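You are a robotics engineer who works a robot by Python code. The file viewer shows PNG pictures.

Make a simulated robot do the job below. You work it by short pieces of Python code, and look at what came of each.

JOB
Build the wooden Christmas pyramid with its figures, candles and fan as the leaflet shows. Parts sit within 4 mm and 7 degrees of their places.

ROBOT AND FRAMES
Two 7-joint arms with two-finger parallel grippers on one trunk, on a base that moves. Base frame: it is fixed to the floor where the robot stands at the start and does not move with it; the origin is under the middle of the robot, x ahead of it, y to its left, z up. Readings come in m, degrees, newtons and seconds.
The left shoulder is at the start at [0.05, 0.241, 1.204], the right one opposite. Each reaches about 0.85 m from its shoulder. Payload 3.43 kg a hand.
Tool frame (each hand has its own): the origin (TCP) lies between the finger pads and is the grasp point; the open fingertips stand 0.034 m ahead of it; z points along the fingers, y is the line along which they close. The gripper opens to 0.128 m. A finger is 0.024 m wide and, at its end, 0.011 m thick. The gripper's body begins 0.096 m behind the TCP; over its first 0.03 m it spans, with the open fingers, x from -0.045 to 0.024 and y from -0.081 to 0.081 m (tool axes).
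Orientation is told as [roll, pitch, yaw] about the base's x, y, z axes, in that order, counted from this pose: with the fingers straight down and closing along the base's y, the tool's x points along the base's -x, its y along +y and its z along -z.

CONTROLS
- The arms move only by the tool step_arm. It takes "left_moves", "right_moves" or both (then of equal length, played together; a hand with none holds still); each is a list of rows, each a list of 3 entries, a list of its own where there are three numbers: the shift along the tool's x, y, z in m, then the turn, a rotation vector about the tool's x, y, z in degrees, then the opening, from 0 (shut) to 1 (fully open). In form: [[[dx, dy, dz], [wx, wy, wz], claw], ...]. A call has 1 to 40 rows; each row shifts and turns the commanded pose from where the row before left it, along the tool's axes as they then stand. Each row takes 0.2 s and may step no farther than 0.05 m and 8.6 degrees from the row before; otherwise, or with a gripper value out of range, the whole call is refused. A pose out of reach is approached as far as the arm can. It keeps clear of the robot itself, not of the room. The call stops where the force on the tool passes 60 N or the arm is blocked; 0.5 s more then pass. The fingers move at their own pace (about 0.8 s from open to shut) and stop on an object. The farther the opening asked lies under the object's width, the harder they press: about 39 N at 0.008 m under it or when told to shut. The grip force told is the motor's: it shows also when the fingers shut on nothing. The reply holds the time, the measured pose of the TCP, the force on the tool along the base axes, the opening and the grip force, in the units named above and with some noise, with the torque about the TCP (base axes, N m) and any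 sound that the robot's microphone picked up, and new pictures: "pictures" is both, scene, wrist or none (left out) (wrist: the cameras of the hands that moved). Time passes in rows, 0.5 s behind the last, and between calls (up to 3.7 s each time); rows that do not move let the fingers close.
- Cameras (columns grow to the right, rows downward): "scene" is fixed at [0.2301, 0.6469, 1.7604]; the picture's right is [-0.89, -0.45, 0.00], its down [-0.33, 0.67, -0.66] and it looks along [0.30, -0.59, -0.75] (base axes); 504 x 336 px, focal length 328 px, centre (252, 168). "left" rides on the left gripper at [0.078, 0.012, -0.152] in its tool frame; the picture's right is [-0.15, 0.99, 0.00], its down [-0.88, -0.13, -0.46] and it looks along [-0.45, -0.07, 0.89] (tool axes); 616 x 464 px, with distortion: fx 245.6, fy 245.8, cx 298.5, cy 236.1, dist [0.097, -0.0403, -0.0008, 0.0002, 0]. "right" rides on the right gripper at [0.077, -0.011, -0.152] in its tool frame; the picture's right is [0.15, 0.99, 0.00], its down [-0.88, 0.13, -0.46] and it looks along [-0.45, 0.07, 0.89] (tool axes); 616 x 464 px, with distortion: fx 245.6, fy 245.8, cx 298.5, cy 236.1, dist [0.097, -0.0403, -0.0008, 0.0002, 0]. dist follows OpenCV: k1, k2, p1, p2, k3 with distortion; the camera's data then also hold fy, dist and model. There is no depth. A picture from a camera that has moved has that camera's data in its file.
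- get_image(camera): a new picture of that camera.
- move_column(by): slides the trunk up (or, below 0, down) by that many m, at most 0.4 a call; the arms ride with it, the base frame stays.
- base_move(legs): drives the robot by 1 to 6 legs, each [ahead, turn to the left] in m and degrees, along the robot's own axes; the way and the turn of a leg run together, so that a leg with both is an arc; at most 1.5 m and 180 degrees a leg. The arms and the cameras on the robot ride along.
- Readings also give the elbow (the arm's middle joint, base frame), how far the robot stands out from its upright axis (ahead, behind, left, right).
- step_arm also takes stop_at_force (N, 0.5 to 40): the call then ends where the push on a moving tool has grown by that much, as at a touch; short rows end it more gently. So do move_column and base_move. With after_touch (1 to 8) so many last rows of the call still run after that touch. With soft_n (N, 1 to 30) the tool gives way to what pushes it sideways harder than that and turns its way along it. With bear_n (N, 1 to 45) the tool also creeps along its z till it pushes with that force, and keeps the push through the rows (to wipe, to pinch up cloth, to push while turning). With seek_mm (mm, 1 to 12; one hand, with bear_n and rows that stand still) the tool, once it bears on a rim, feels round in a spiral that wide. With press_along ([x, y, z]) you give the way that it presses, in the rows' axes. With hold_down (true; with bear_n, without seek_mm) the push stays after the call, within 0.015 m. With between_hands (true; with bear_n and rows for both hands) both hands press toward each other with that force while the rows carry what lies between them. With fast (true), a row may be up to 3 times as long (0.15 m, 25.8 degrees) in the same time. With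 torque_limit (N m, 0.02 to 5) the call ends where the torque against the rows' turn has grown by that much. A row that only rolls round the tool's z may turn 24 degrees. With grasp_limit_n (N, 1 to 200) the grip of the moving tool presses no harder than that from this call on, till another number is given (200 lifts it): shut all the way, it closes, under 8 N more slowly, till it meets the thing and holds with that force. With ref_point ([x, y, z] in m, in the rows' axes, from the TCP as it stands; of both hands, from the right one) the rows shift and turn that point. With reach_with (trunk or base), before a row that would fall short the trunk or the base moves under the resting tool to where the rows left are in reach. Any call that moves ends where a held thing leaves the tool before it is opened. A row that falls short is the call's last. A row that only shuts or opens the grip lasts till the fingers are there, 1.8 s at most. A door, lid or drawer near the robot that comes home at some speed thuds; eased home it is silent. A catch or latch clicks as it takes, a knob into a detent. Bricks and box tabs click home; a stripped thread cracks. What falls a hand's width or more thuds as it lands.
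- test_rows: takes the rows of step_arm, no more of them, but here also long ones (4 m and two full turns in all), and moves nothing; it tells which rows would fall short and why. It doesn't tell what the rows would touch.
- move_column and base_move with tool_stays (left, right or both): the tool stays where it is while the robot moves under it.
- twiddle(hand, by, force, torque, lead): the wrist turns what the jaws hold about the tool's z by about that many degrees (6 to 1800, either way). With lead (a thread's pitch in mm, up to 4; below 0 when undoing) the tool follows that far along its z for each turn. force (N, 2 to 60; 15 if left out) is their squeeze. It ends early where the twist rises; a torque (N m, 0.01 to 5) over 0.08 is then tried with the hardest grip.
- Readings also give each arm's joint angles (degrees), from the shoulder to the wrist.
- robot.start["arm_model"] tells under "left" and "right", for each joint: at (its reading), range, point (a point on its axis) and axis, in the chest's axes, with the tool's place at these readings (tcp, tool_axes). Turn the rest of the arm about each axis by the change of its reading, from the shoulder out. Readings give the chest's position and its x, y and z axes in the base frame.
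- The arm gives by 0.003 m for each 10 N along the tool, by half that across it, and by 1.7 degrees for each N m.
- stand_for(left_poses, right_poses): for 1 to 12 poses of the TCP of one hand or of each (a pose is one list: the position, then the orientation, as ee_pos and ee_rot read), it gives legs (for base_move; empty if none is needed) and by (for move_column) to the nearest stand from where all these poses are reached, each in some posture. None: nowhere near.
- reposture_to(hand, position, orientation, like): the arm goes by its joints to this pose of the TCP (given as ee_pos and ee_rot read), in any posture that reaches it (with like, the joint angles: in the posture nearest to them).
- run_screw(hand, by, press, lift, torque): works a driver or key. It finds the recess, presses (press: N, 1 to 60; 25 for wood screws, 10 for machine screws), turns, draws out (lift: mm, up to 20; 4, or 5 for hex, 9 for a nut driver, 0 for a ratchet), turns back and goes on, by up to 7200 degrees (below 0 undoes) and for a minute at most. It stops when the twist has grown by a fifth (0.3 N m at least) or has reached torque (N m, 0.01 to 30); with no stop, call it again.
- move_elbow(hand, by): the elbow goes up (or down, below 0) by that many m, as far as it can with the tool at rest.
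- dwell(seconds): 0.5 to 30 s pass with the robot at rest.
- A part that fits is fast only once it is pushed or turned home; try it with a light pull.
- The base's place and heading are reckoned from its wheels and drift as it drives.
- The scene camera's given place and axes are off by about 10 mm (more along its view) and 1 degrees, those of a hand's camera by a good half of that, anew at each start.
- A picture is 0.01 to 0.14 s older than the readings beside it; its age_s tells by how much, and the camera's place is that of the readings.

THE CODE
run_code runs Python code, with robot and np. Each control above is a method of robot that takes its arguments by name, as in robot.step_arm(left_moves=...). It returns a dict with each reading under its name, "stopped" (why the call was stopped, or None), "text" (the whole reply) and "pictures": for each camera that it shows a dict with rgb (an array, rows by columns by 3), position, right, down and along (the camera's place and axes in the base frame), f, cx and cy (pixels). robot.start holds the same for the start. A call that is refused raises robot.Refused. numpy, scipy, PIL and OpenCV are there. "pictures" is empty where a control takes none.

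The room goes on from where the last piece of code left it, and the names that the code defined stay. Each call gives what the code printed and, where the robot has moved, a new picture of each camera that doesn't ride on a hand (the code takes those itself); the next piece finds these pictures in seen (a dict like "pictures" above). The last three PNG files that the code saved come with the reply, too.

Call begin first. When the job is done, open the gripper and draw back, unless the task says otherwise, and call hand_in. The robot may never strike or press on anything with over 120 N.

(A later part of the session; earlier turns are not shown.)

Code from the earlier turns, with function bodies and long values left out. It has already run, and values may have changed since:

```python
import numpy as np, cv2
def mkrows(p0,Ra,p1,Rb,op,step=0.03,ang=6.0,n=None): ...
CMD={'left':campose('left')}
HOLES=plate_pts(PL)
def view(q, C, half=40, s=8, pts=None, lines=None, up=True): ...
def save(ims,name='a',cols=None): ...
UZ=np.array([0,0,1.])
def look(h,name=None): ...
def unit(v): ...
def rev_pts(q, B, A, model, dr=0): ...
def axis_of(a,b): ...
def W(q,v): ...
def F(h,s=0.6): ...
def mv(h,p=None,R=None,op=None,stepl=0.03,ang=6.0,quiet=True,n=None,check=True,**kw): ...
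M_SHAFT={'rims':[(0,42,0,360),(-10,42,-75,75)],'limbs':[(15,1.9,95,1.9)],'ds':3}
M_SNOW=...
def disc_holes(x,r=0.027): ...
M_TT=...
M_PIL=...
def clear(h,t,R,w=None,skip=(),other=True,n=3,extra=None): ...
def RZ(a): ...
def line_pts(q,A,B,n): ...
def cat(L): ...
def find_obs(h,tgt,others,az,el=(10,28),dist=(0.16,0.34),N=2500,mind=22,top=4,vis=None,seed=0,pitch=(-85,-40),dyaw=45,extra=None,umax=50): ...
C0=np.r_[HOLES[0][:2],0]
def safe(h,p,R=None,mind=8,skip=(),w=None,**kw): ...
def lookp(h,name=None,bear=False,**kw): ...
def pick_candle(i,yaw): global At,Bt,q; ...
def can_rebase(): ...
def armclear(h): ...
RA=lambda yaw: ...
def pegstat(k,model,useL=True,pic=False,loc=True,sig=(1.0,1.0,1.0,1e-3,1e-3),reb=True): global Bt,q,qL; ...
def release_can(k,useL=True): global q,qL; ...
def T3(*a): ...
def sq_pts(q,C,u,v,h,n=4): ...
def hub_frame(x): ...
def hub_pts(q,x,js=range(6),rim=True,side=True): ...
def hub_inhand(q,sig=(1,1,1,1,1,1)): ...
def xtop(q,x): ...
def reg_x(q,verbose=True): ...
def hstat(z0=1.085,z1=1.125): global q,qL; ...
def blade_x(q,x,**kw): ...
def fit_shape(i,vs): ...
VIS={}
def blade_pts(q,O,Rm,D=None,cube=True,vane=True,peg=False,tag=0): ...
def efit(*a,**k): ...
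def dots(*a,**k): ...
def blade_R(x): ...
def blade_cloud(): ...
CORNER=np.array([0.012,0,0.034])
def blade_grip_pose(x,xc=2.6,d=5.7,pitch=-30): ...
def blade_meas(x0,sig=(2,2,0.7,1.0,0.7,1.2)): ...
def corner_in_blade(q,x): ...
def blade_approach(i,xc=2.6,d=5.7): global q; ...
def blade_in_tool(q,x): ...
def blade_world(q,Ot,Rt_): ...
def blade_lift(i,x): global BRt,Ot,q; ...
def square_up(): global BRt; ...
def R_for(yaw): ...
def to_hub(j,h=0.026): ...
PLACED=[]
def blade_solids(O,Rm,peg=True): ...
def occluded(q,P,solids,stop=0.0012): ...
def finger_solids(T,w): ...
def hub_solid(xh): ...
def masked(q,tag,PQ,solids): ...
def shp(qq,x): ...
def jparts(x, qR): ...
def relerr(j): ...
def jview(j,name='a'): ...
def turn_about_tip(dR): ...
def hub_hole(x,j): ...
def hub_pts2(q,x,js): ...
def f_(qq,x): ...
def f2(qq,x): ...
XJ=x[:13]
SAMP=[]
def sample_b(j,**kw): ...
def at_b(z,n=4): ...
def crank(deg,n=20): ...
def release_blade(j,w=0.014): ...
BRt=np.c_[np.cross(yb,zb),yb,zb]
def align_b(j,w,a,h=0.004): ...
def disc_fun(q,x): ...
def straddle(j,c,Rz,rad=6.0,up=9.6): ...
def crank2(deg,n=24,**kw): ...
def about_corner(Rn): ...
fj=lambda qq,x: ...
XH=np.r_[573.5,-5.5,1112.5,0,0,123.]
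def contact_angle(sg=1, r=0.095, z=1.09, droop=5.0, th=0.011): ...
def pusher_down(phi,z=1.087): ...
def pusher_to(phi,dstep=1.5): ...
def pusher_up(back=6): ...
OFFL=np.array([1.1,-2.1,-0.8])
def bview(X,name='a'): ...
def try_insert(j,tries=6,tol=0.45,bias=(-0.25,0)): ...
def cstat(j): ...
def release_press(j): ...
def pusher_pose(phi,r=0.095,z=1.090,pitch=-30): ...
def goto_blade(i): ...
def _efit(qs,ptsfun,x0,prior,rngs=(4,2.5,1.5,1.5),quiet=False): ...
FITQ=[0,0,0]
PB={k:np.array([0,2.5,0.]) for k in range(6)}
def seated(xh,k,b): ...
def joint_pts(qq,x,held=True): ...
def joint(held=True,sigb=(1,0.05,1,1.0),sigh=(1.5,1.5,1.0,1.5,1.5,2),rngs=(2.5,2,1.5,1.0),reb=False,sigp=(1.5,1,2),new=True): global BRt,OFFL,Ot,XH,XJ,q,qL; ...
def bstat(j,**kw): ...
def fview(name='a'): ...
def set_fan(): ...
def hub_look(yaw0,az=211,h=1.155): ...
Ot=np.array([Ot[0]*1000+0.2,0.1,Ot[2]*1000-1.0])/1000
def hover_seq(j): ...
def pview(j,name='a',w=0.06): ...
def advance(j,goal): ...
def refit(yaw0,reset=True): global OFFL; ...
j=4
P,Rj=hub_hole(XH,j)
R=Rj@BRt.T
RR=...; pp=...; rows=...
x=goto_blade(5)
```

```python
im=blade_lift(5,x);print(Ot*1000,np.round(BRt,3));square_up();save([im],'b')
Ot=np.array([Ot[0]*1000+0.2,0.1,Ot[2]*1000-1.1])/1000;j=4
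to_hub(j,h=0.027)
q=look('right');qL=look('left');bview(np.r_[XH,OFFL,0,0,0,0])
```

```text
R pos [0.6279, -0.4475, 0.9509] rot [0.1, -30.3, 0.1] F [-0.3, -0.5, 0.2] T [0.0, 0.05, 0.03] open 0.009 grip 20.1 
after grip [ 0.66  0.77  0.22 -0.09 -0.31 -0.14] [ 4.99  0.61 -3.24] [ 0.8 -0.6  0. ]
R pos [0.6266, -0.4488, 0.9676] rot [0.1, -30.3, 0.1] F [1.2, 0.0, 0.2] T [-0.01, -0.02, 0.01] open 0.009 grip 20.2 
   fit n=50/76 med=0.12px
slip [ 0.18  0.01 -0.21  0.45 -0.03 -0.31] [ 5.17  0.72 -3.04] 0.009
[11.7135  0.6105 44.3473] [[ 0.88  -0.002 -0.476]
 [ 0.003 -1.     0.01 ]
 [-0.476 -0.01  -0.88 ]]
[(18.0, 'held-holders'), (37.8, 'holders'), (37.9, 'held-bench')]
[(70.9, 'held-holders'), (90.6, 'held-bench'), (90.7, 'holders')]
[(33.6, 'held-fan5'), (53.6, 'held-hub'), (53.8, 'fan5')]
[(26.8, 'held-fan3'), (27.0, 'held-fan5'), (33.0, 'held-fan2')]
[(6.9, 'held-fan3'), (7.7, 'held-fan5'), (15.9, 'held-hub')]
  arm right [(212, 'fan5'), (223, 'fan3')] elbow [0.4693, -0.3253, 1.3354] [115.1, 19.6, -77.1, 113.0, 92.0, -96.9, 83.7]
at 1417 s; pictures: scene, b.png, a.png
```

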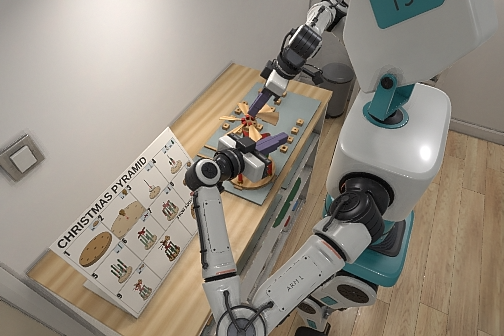

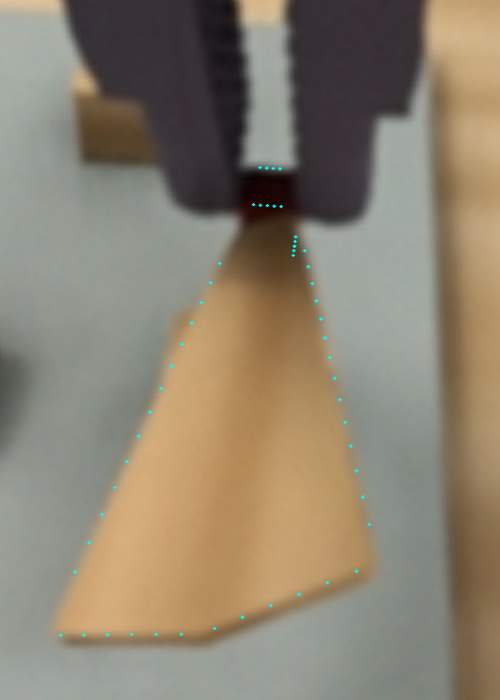

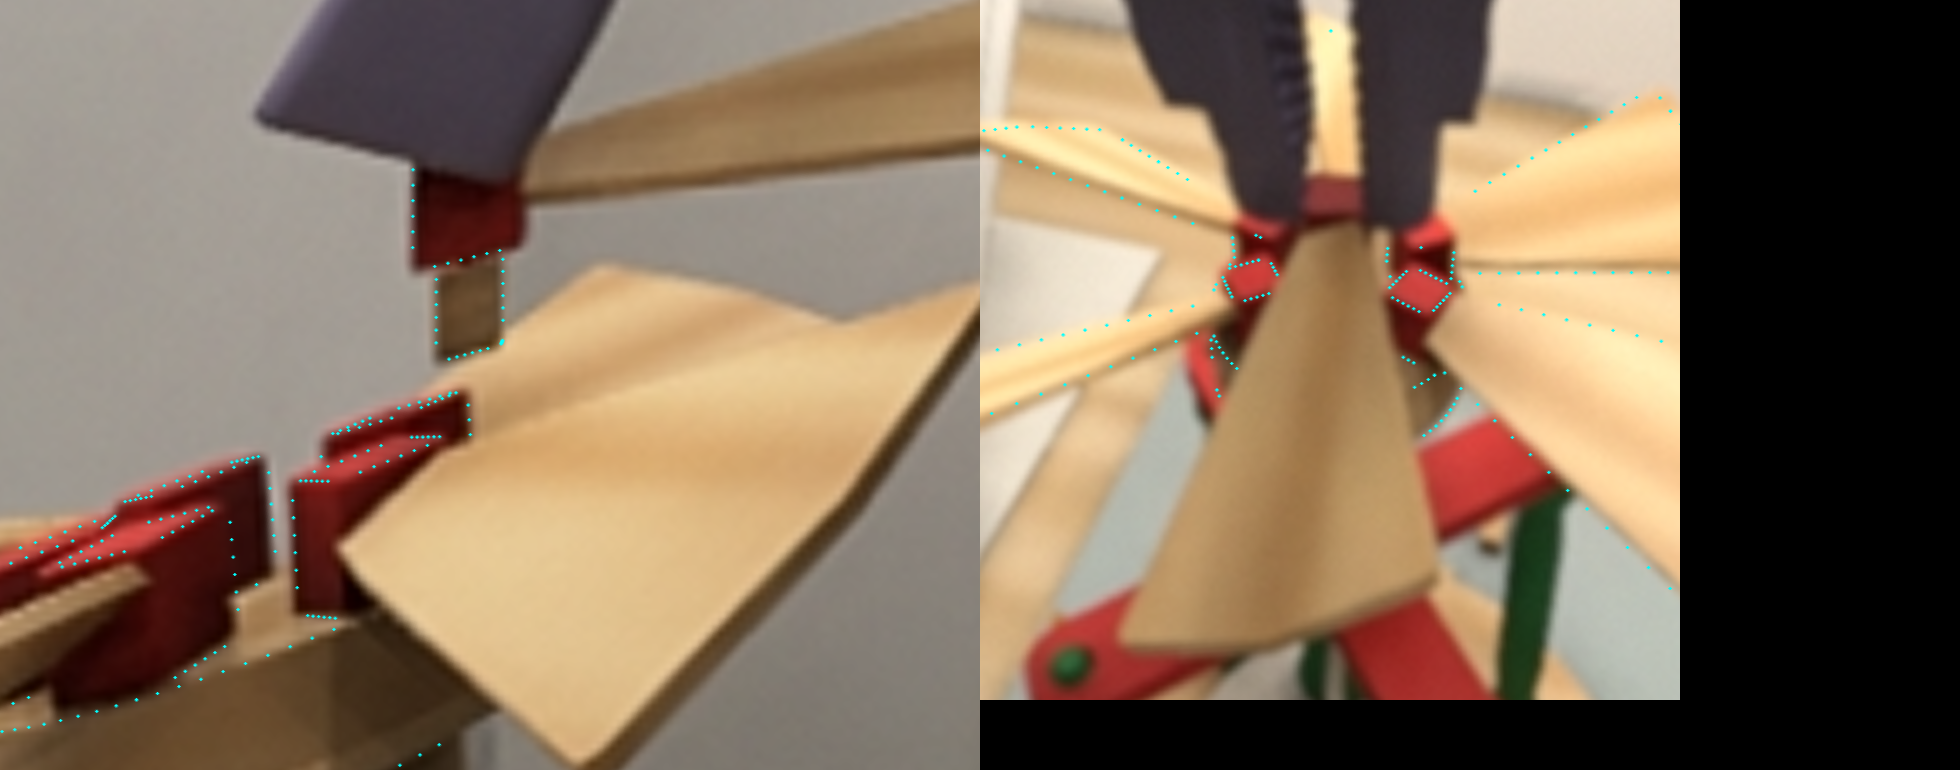

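```python
SH=(1.5,1.5,1,0.3,0.3,0.4);KW2=dict(sigh=SH,rngs=(2.5,1.5,1.0),sigb=(0.1,0.05,0.1,0.1),sigp=(0.2,0.2,0.3))
w,l,a=bstat(j,reb=True,rngs=(2.5,2,1.5,1),sigh=SH,sigp=(0.2,0.2,0.3));print(Ot*1000)
assert np.abs(a).max()<6
align_b(j,w,a,h=0.013);w,l,a=bstat(j,reb=True,rngs=(2.5,2,1.5,1),sigh=SH,sigp=(0.2,0.2,0.3),sigb=(0.4,0.05,0.4,0.5));bview(XJ,'b')
mv('right',CMD['right'][0]-w/1000+[0,0,0.004],stepl=0.002,stop_at_force=2);SAMP.clear();sample_b(j,**KW2);bview(XJ)
```

```text
rebase [0.38 0.   0.73 0.56]
tip rad/tan/up [-0.71  0.31 17.82] rot [-0.   4.  -0.1] hub [   5.6    1.3 1113.4    3.4    0.7  311.3] inhand [0. 0. 0. 0.] F [-0.5 -0.6 -0.5]
[11.8957  0.0997 42.4249]
   rebase [0.24 0.   0.3  0.07]
tip rad/tan/up [-0.79 -0.37 13.25] rot [ 0.1  0.4 -0. ] hub [   5.1    0.4 1113.7    3.5    0.7  311.2] inhand [0. 0. 0. 0.] F [-1.1 -0.6 -0.1]
tip rad/tan/up [0.69 0.45 4.16] rot [ 0.1  0.6 -0.1] hub [   5.1    0.3 1113.6    3.6    0.8  311.2] inhand [-0.01  0.    0.04 -0.  ] F [0.4 1.5 0.5]
at 1424 s; pictures: scene, b.png, a.png
```

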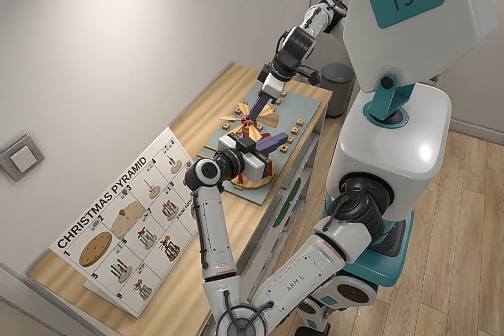

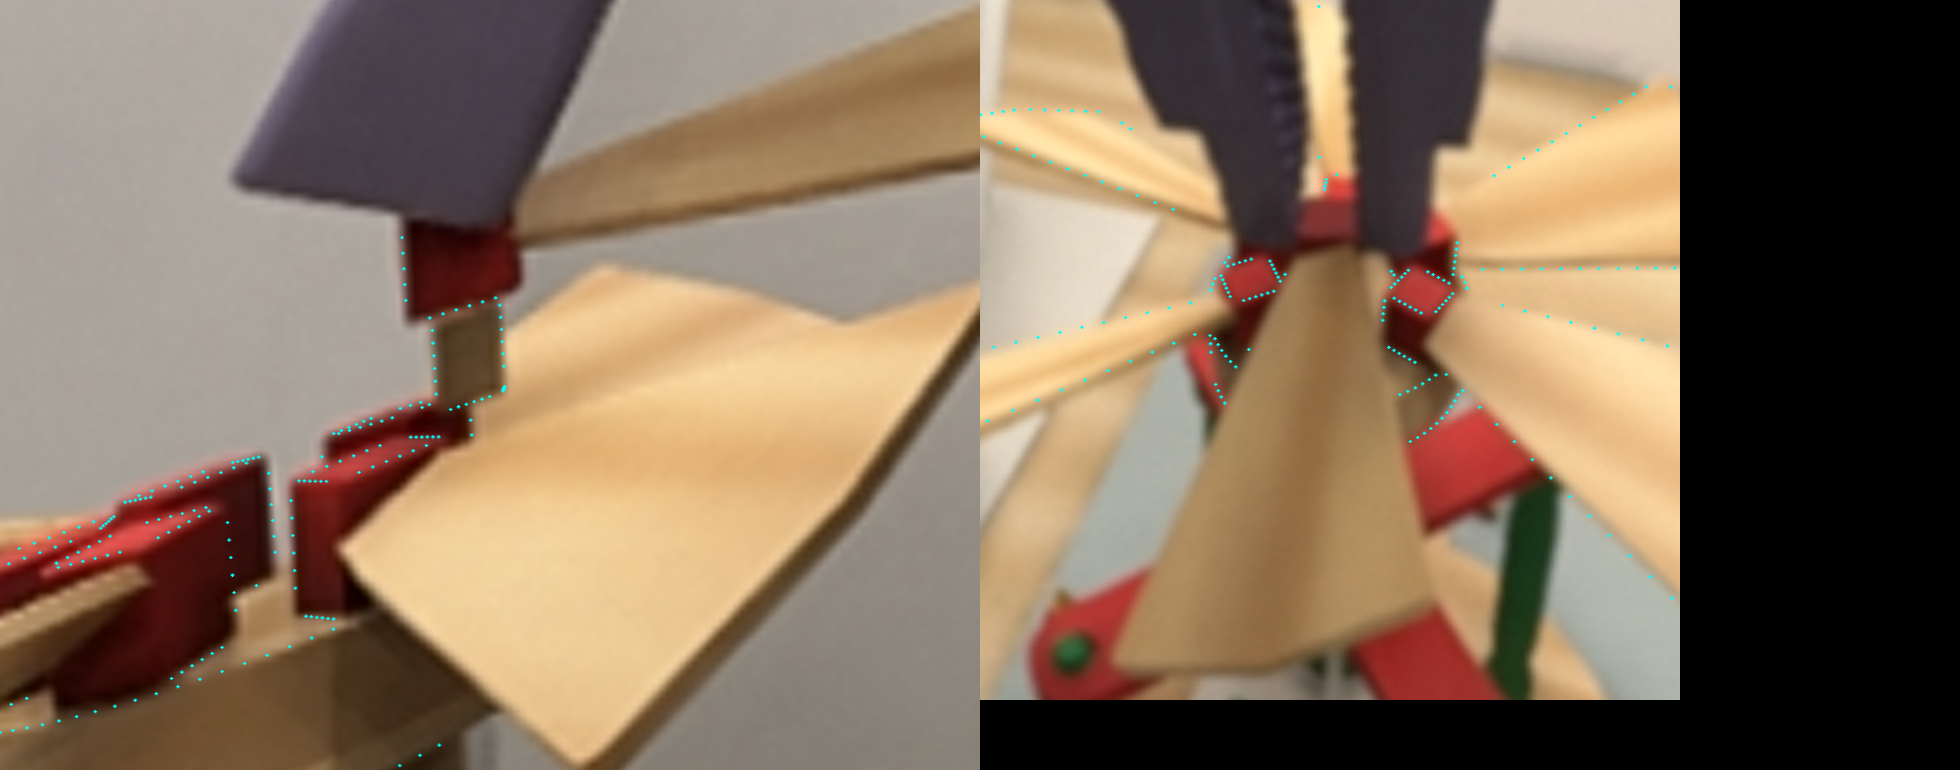

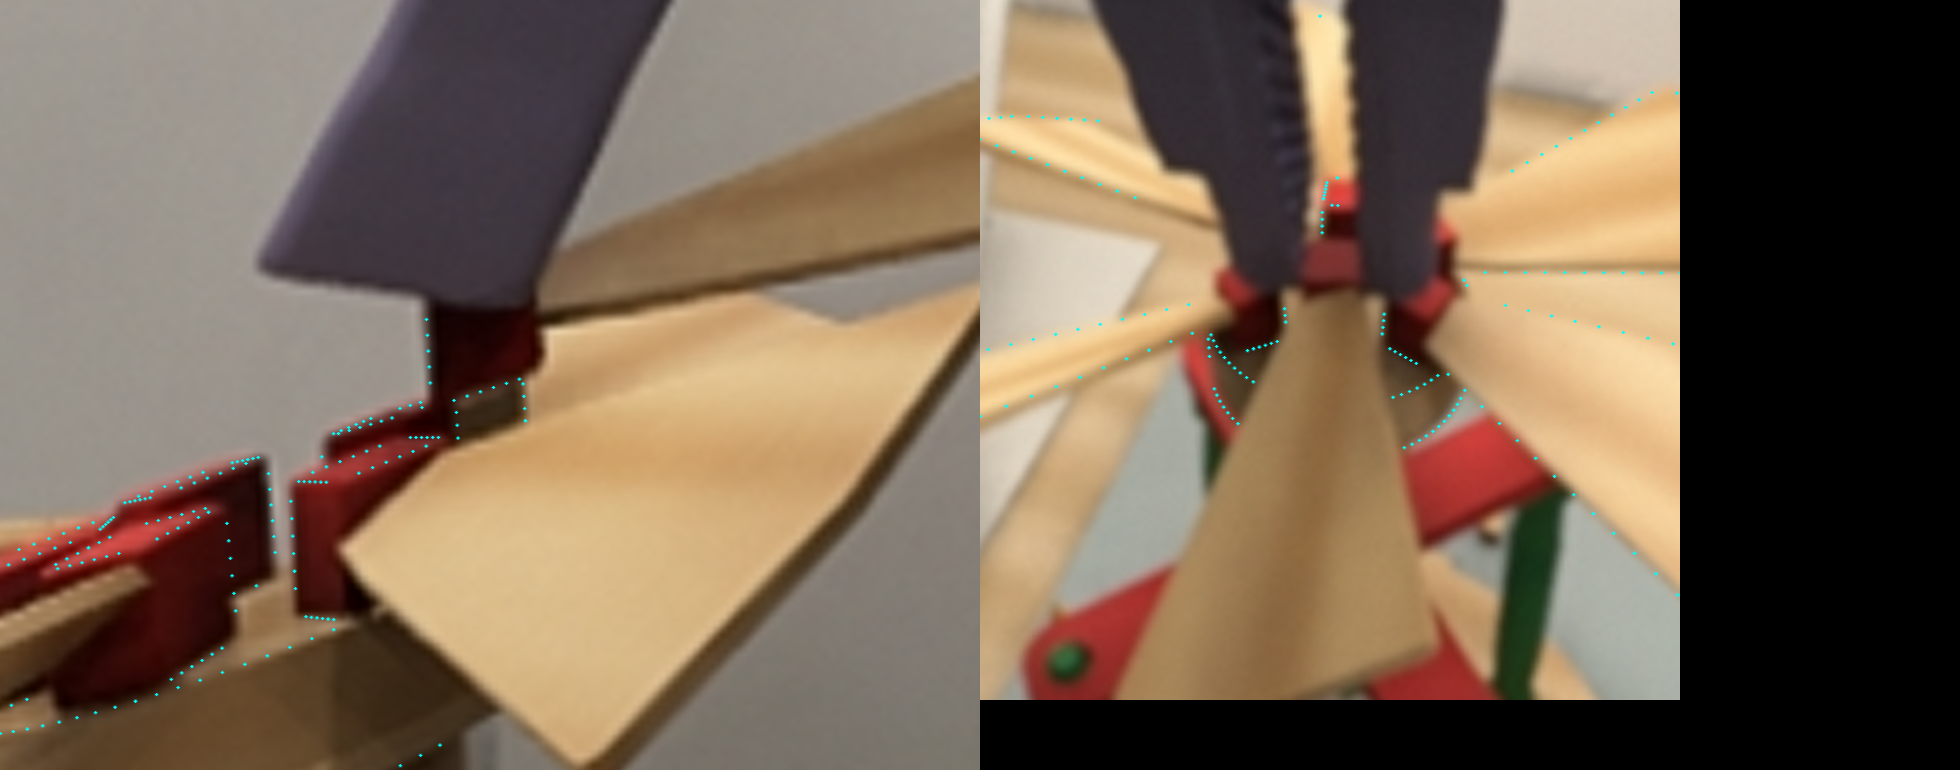

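```python
r,l=try_insert(j,bias=(-0.2,0));bview(XJ)
```

```text
tip rad/tan/up [-0.57  0.24  2.11] rot [-0.   0.7 -0. ] hub [   5.9    1.4 1113.3    3.7    0.9  311.2] inhand [ 0.    0.    0.04 -0.  ] F [ 0.5 -0.3  0.2]
tip rad/tan/up [ 0.53 -0.39  0.8 ] rot [ 0.   0.7 -0.1] hub [   5.4    0.9 1114.1    3.7    0.9  311.2] inhand [0.01 0.   0.01 0.  ] F [-0.4 -0.1  0.5]
tip rad/tan/up [ 0.54 -0.4   1.61] rot [-0.1  0.9 -0.2] hub [   5.8    1.2 1113.1    3.8    0.9  311.2] inhand [0.03 0.   0.01 0.  ] F [-0.3  0.1 -0.3]
tip rad/tan/up [-0.8   1.01  1.59] rot [-0.   0.8 -0.1] hub [   5.3    0.7 1113.6    3.8    0.9  311.2] inhand [ 0.02  0.    0.03 -0.  ] F [ 0.3 -0.6 -0.3]
tip rad/tan/up [-0.77  1.    2.6 ] rot [-0.   0.8 -0.1] hub [   5.3    0.8 1113.5    3.8    1.   311.2] inhand [0.03 0.   0.04 0.  ] F [0.3 0.6 0.2]
tip rad/tan/up [-1.26  2.09  1.5 ] rot [-0.1  0.9 -0.1] hub [   5.5    1.5 1113.9    3.9    1.   311.2] inhand [0.02 0.   0.02 0.  ] F [0.7 0.3 0.6]
tip rad/tan/up [-0.23  0.77  2.36] rot [-0.1  0.9 -0.1] hub [   6.     0.4 1113.3    3.8    1.   311.3] inhand [ 0.02  0.    0.03 -0.  ] F [-0.1 -0.6 -0.4]
tip rad/tan/up [ 0.07 -1.36  0.84] rot [-0.1  0.9 -0.2] hub [   4.4    0.5 1113.9    3.9    1.   311.4] inhand [ 0. -0. -0. -0.] F [-0.1  0.3  0.1]
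tip rad/tan/up [ 0.07 -0.29  2.6 ] rot [-0.1  0.9 -0.3] hub [   5.2    1.9 1113.5    3.9    1.   311.4] inhand [ 0.    0.    0.04 -0.  ] F [-0.3  0.  -0.1]
tip rad/tan/up [-0.09 -0.38  0.93] rot [-0.   0.9 -0.4] hub [   4.6    1.  1113.6    3.9    1.   311.5] inhand [ 0.    0.    0.02 -0.  ] F [ 0.  -0.7  0.1]
tip rad/tan/up [-0.34 -0.09 -2.3 ] rot [-0.3  0.7 -0.3] hub [   3.5    1.9 1113.7    3.6    1.1  311.4] inhand [0.02 0.   0.   0.  ] F [ 0.1 -0.2  0.5]
at 1452 s; pictures: scene, a.png
```

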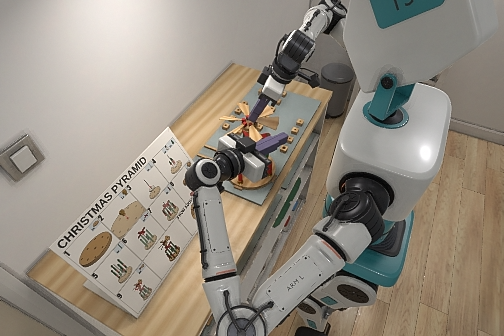

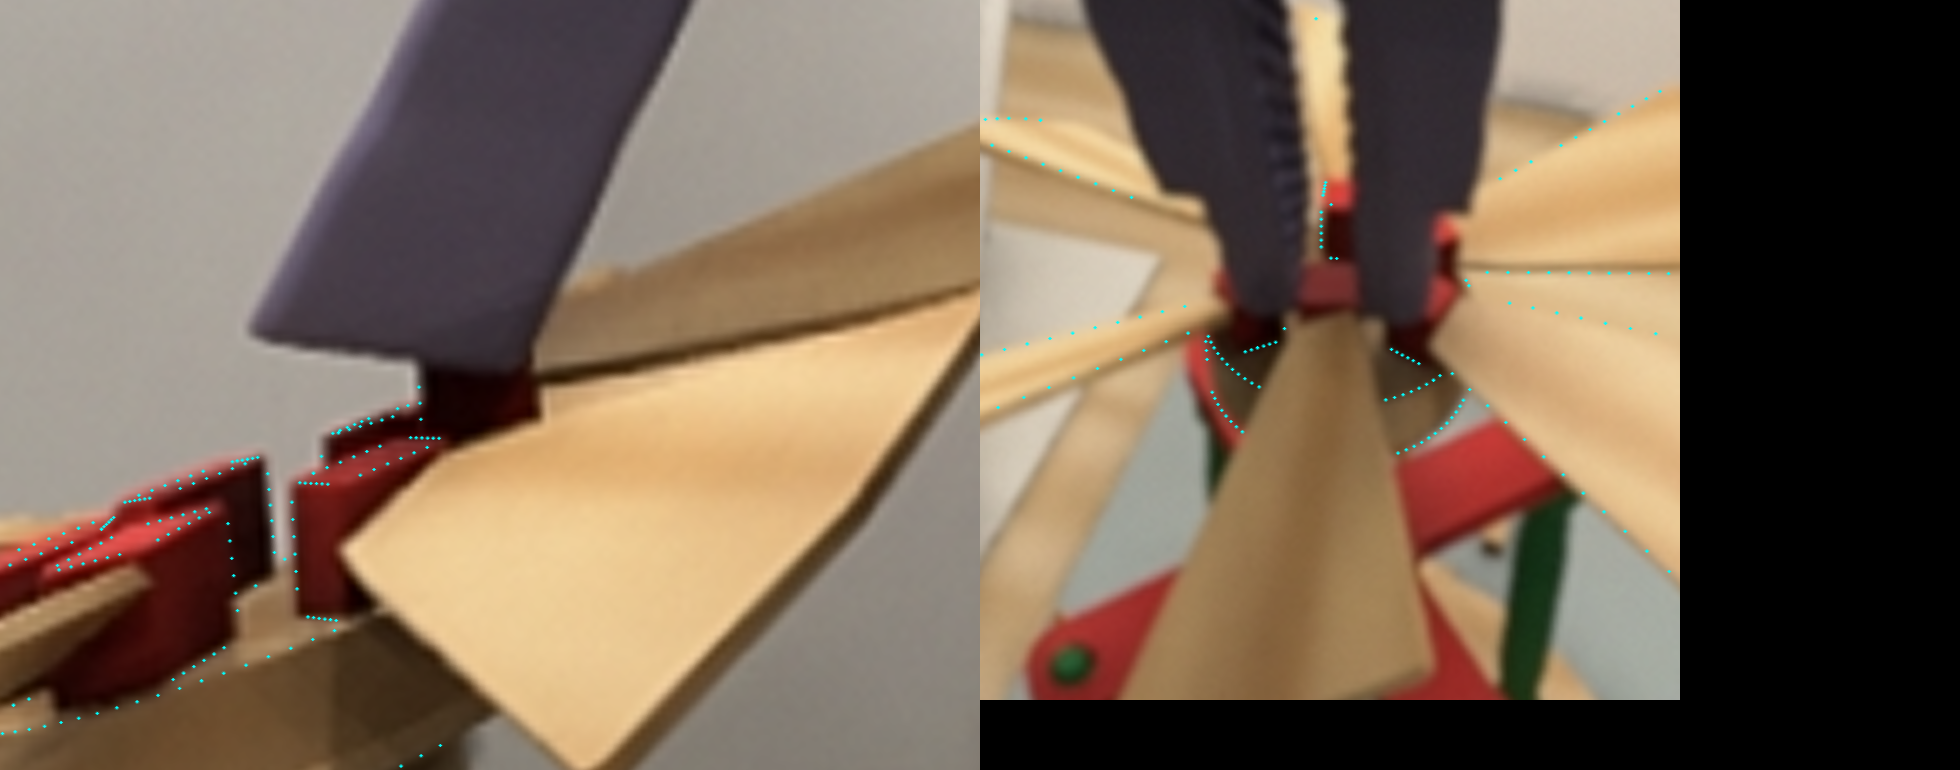

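```python
KW3=dict(sigh=(1.5,1.5,1,1,1,1),rngs=(4,2.5,1.5,1.0),sigb=(0.1,0.05,0.1,0.1),sigp=(0.5,0.5,0.5))
r=mv('right',CMD['right'][0]+hub_hole(XH,j)[1][:,2]*(-0.0078-l[2]/1000),stepl=0.0007,stop_at_force=1.8);w,l,a=bstat(j,**KW3);bview(XJ)
```

```text
tip rad/tan/up [-0.66 -0.32 -8.43] rot [ 0.   0.6 -0.1] hub [   4.4    1.6 1114.5    3.6    0.8  311.3] inhand [0. 0. 0. 0.] F [ 0.6 -0.4 -0.2]
at 1456 s; pictures: scene, a.png
```

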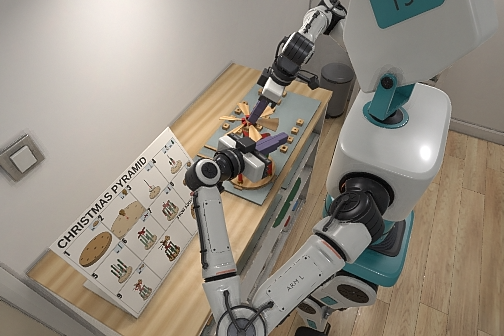

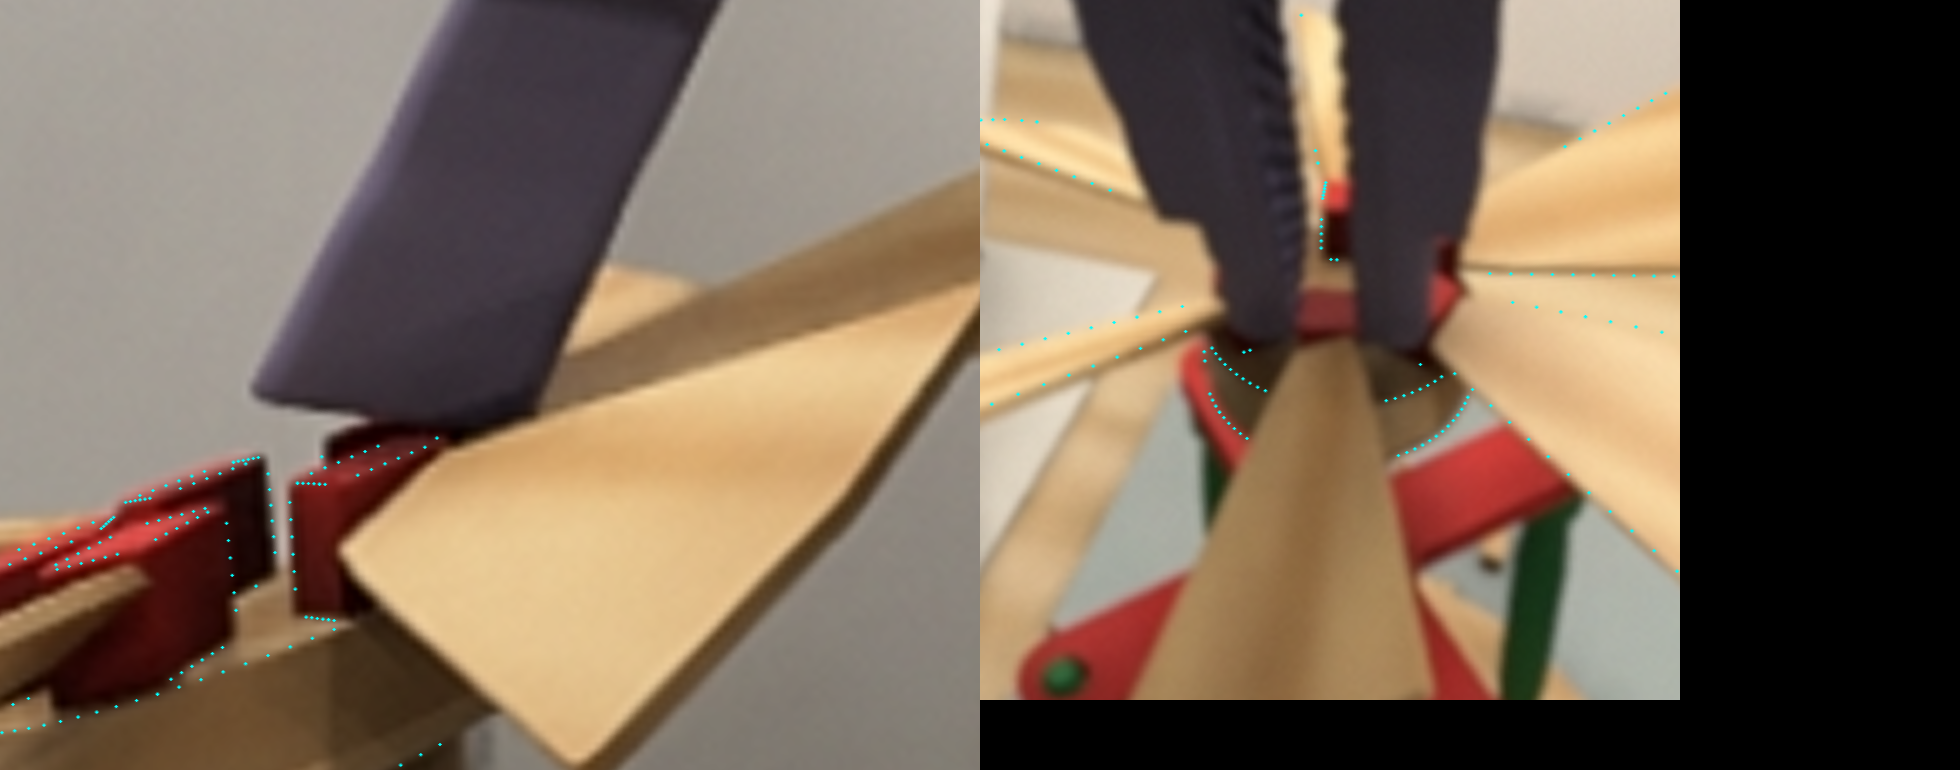

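```python
def cstat(j):
    joint(held=False,rngs=(5,3.5,2.5,1.5,1),sigp=(0.7,0.7,1));P,Rj=hub_hole(XH,j);Rz=RZ(XH[5]+60*j);c=Rz.T@(W(q,CORNER)-P)*1000
    print('corner rad/tan/up',np.round(c,2),'hub',np.round(XH-np.r_[C0*1000,0,0,0],1),'F',np.round(F('right'),1));return c,Rz
release_press(j);fview('c')
```

```text
R pos [0.5493, -0.0064, 1.1605] rot [-0.1, -24.7, 11.2] F [-0.1, -1.3, 0.6] T [-0.03, -0.04, -0.01] open 0.0127 grip 0.1 
corner rad/tan/up [ 4.02  0.3  18.34] hub [   5.2    1.4 1113.7    3.6    0.6  310.9] F [0.2 0.4 0. ]
R pos [0.5516, -0.0077, 1.1689] rot [-0.1, -24.7, 11.2] F [-0.2, 0.2, -0.2] T [0.0, -0.01, -0.02] open 0.0 grip 23.0 
corner rad/tan/up [ 0.07  0.24 18.47] hub [   4.2    0.9 1113.8    3.5    0.4  311.1] F [-0.7 -0.7 -0.4]
corner rad/tan/up [ 0.51 -0.97 11.99] hub [   5.1    1.1 1114.4    1.6   -0.3  311.2] F [-0.2 -0.1 -1. ]
at 1470 s; pictures: scene, a.png, b.png, c.png
```

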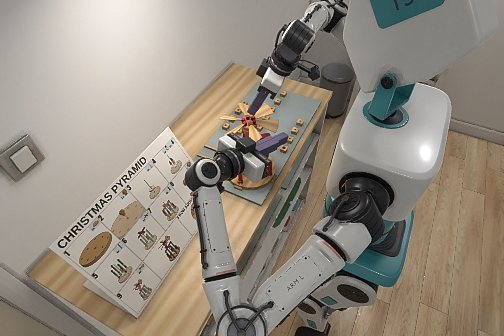

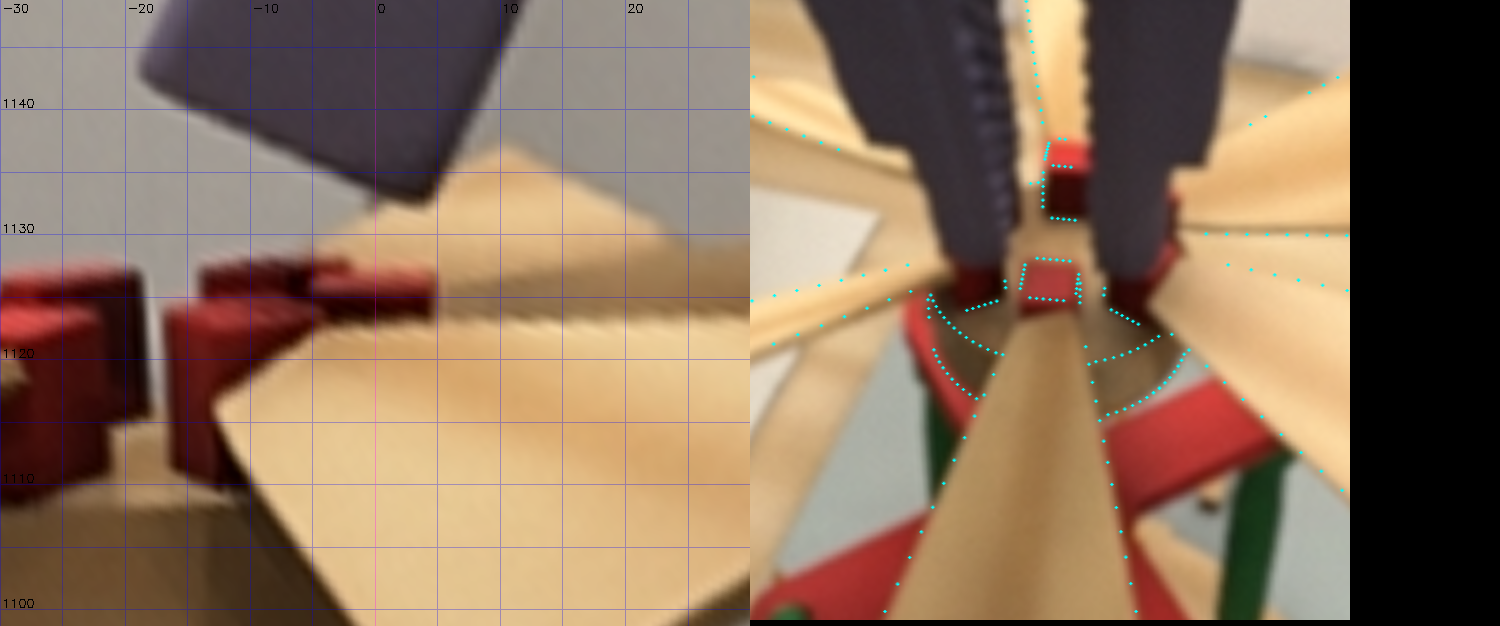

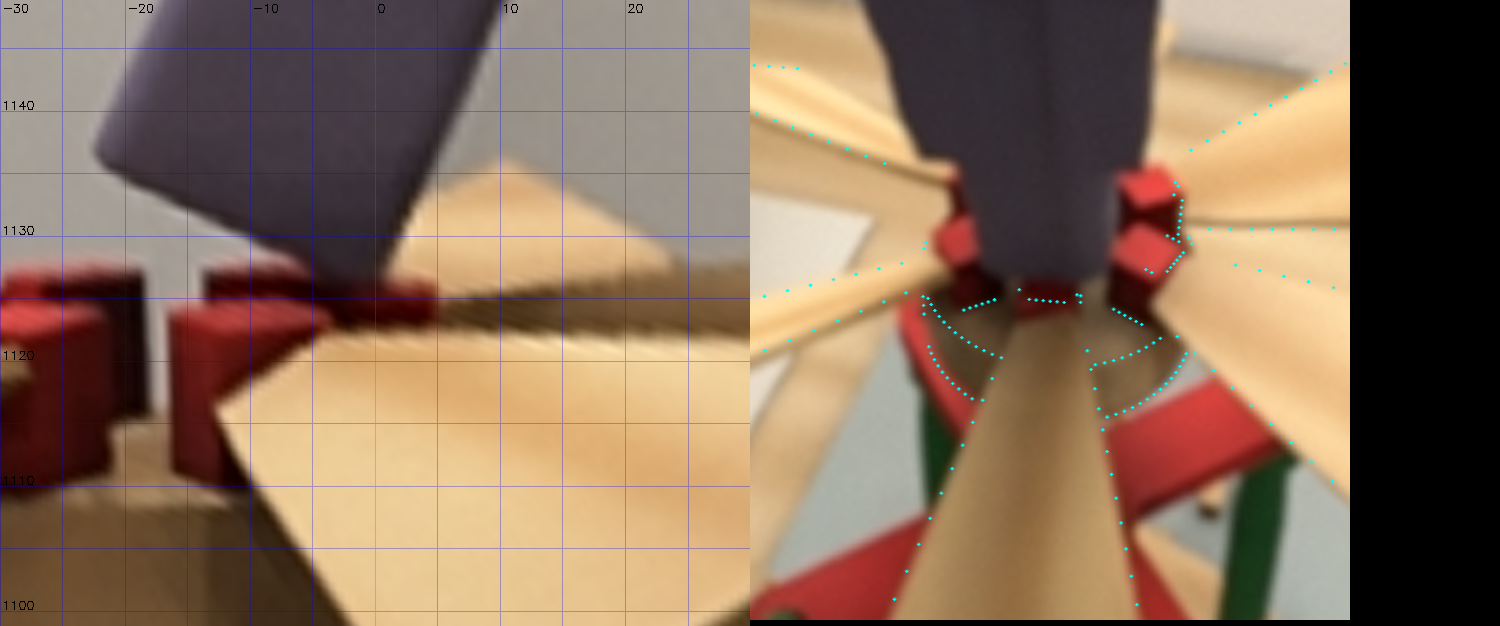

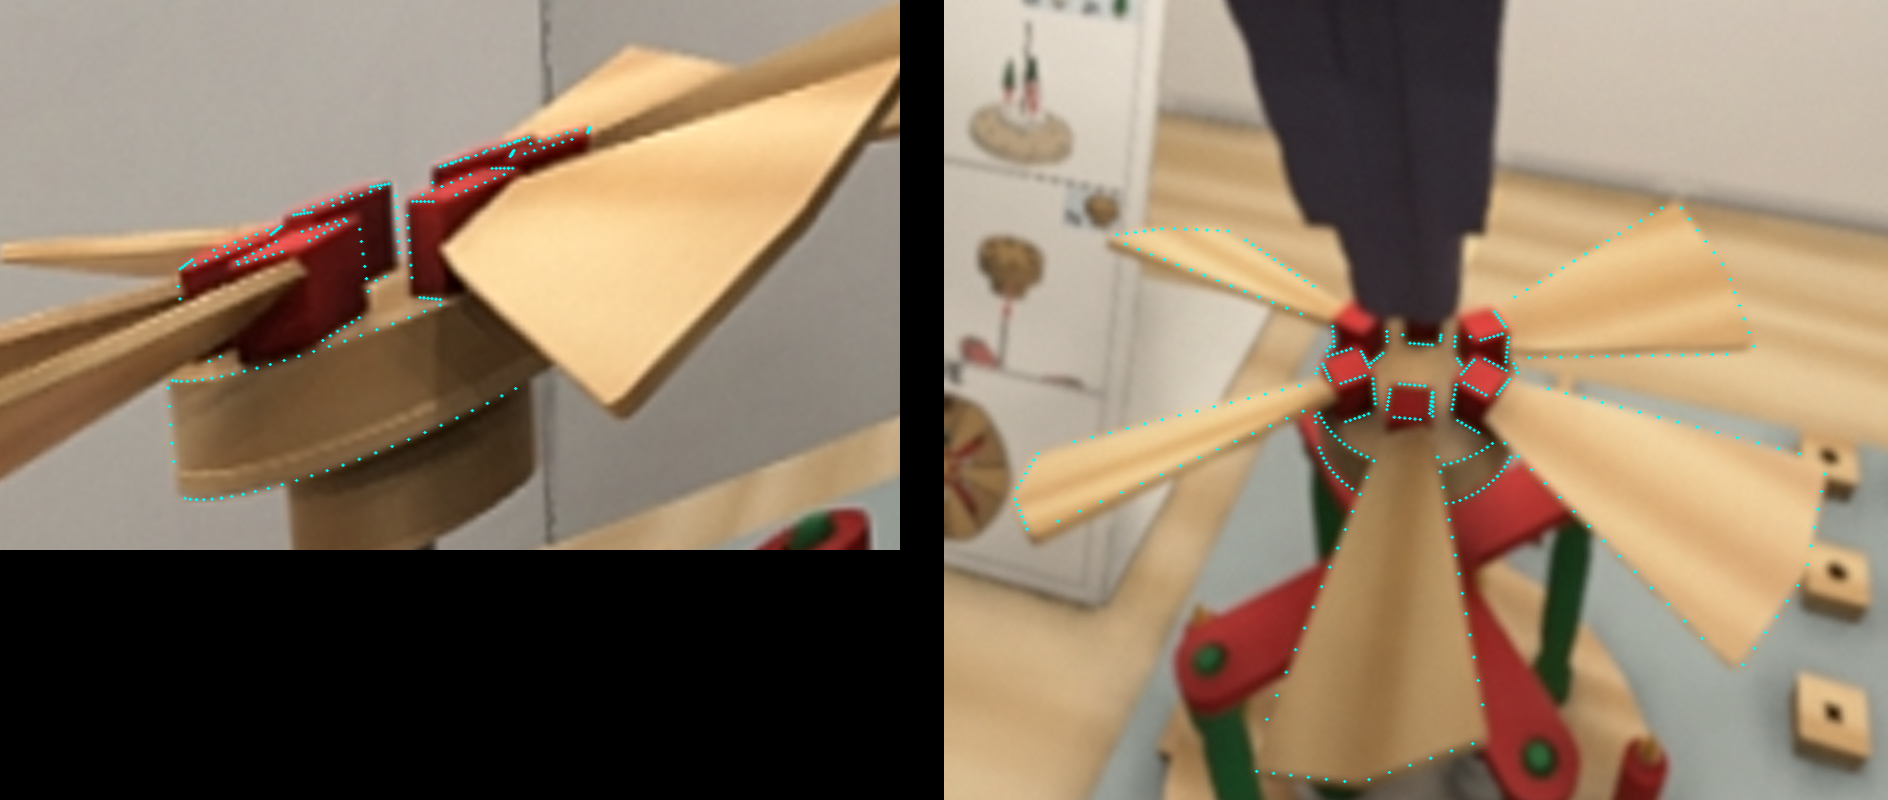

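```python
set_fan();print(safe('right',[0.55,-0.05,1.23],[0,-30,25]))
tg=np.r_[C0[:2],1.01];VISP=np.array([np.r_[C0[:2]+r*np.array([np.cos(a),np.sin(a)]),z] for r,z in ((0.09,0.908),(0.05,1.125)) for a in np.radians(np.arange(0,360,45))])
print('right 270');c1=find_obs('right',tg,[(*CMD['left'],0.0)],(262,280),el=(10,28),dist=(0.26,0.38),vis=VISP,mind=40,umax=30,N=4000,top=3)
print('right 200');c2=find_obs('right',tg,[(*CMD['left'],0.0)],(175,235),el=(10,35),dist=(0.24,0.38),vis=VISP,mind=35,umax=30,N=4000,top=3,dyaw=55)
```

```text
[(28.0, 'fan4'), (29.4, 'fan5'), (29.7, 'fan3')]
right 270
px/mm 1.04 bearing 269 cam [ 0.5647 -0.3335  1.1386] rpy [  0. -47. 118.] [(26.0, 'fan5'), (49.9, 'fan4')]
px/mm 1.02 bearing 271 cam [ 0.577  -0.3547  1.1492] rpy [  0. -53.  54.] [(40.1, 'fan5'), (41.5, 'fan0')]
px/mm 0.98 bearing 273 cam [ 0.5875 -0.3424  1.1657] rpy [  0. -51.  58.] [(42.1, 'fan0'), (42.3, 'fan5')]
right 200
at 1471 s; pictures: scene
```

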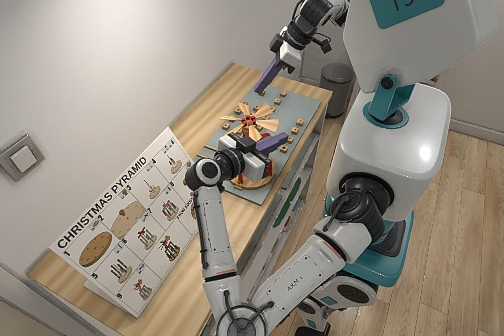

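```python
t,R=c1[1];print(t)
print(safe('right',[t[0],t[1],1.23],R));print(safe('right',t,R));armclear('right');VW1=(t,R)
qA=look('right')
AZP=(45,135,225,315)
def pyr_parts(qq,x,off):
    # x: cross dx,dy,dz,dyaw | shaft foot dx,dy | disc dz | shaft tilt a,b | disc yaw | hub dx,dy,dz,a,b,yaw
    B=HOLES[0]+off;G={}
    Cc=B+np.array([x[0],x[1],138.3+x[2]])/1000;Rc=RZ(0.58+x[3]);G['cross']=(Cc,Rc)
    G['pil']=[(HOLES[k]+off,unit(Cc+0.06*(Rc@RZ(a)[:,0])-HOLES[k]-off)) for k,a in zip((2,4,6,8),AZP)]
    A=axis_of(x[7],x[8]);D=B+np.array([x[4],x[5],0])/1000+A*(0.030+x[6]/1000);G['disc']=np.r_[D*1000,x[7],x[8],x[9]];G['A']=A
    G['hub']=np.r_[B*1000+[x[10],x[11],204.5+x[12]],x[13:16]];return G
def pyr_pts(qq,x):
    n=qq['n'];off=x[34+3*n:37+3*n]/1000;G=pyr_parts(qq,x,off);xh=G['hub'];need=(id(qq),'m','pl') not in VIS
    B={k:seated(xh,k,x[16+3*k:19+3*k]) for k in range(6)}
    cyl=lambda P,A,z0,z1,r:np.array([P+z*A+r*np.array([np.cos(a),np.sin(a),0]) for z in (z0,z1) for a in np.arange(10)*0.628])
    so={}
    if need:
        for k in range(6): s=blade_solids(*B[k],False);so[f'b{k}']=s[0];so[f'v{k}']=s[1]
        so['hub']=cyl(xh[:3]/1000,UZ,-0.014,0,0.0245);so['boss']=cyl(xh[:3]/1000,UZ,-0.03,-0.014,0.015)
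        for i,(P,A) in enumerate(G['pil']): so[f'p{i}']=cyl(P,A,0,0.13,0.008)
        for k in (1,3,5,7): so[f'c{k}']=cyl(HOLES[k]+off,UZ,0,0.064,0.009)
        Cc,Rc=G['cross']
        for a in (45,135): so[f'x{a}']=np.array([Cc+Rc@RZ(a)@np.array([u,v,z]) for u in (-0.069,0.069) for v in (-0.01,0.01) for z in (-0.008,0)])
        D=G['disc'][:3]/1000;so['disc']=cyl(D,UZ,-0.01,0,0.042)
        for i,Hh in enumerate(disc_holes(G['disc'])[0]): so[f'f{i}']=cyl(Hh,UZ,0,0.04,0.009)
    M=lambda tag,PQ,*own:masked(qq,tag,PQ,[v for k,v in so.items() if k not in own])
    L=[M('pl',rev_pts(qq,HOLES[0]+off,UZ,{'rims':[(0,90,0,360)],'ds':3}))]
    for i,(P,A) in enumerate(G['pil']): L.append(M(f'p{i}',rev_pts(qq,P,A,{'limbs':M_PIL['limbs'][:-1],'rims':[(0,7.8,-70,70)],'ds':2.5}),f'p{i}'))
    for k in (1,3,5,7): L.append(M(f'c{k}',rev_pts(qq,HOLES[k]+off,UZ,{'rims':[(0,10.5,-80,80)],'ds':1.8}),f'c{k}'))
    Cc,Rc=G['cross'];LL=[]
    for a in AZP:
        u=Rc@RZ(a)[:,0];v=Rc@RZ(a)[:,1]
        for sg in (1,-1): LL.append(line_pts(qq,Cc+0.022*u+sg*0.0098*v,Cc+0.055*u+sg*0.0098*v,8))
    L.append(M('x',cat(LL),'x45','x135'))
    D=G['disc'][:3]/1000;L.append(M('d',rev_pts(qq,D,G['A'],{'rims':M_SHAFT['rims'],'limbs':[(10,1.9,95,1.9),(112,1.9,142,1.9)],'ds':2.5}),'disc'))
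    for i,(Hh,Mo) in enumerate(zip(disc_holes(G['disc'])[0],(M_TT,M_TT,M_SNOW))): L.append(M(f'f{i}',rev_pts(qq,Hh,G['A'],Mo),f'f{i}'))
    L.append(M('h',hub_pts2(qq,xh,[]),'hub'))
    for k in range(6):
        L.append(M(f'b{k}',blade_pts(qq,*B[k],vane=False,tag=10+k),f'b{k}'));L.append(M(f'v{k}',blade_pts(qq,*B[k],cube=False,tag=20+k),f'v{k}'))
    return cat([l for l in L if len(l[0])])
qA['n']=0
XP=np.r_[2,0,0,0, 0,0,0, 1,0,30, 4,1,0,XH[3],XH[4],XH[5], np.concatenate([PB[k] for k in range(6)]), 0,0,0]
save([dots(qA,pyr_pts,XP,np.r_[C0[:2],1.01],(110,115),4),view(qA,np.r_[C0[:2],1.01],115,4)],'a')
```

```text
[ 0.668  -0.206   1.1146]
R pos [0.6696, -0.205, 1.2371] rot [-0.6, -52.6, 54.0] F [0.6, -0.6, -0.3] T [0.02, 0.01, -0.02] open 0.0 grip 22.2 
[(69.4, 'fan5'), (78.0, 'fan0'), (79.2, 'fan4')]
[(108.6, 'fan0'), (129.8, 'fan5'), (142.6, 'cross')]
  arm right [(235, 'fan5'), (258, 'bench')] elbow [0.3169, -0.5296, 1.1792] [74.0, 71.0, -61.1, 111.4, 104.4, -53.8, -17.2]
at 1476 s; pictures: scene, a.png
```

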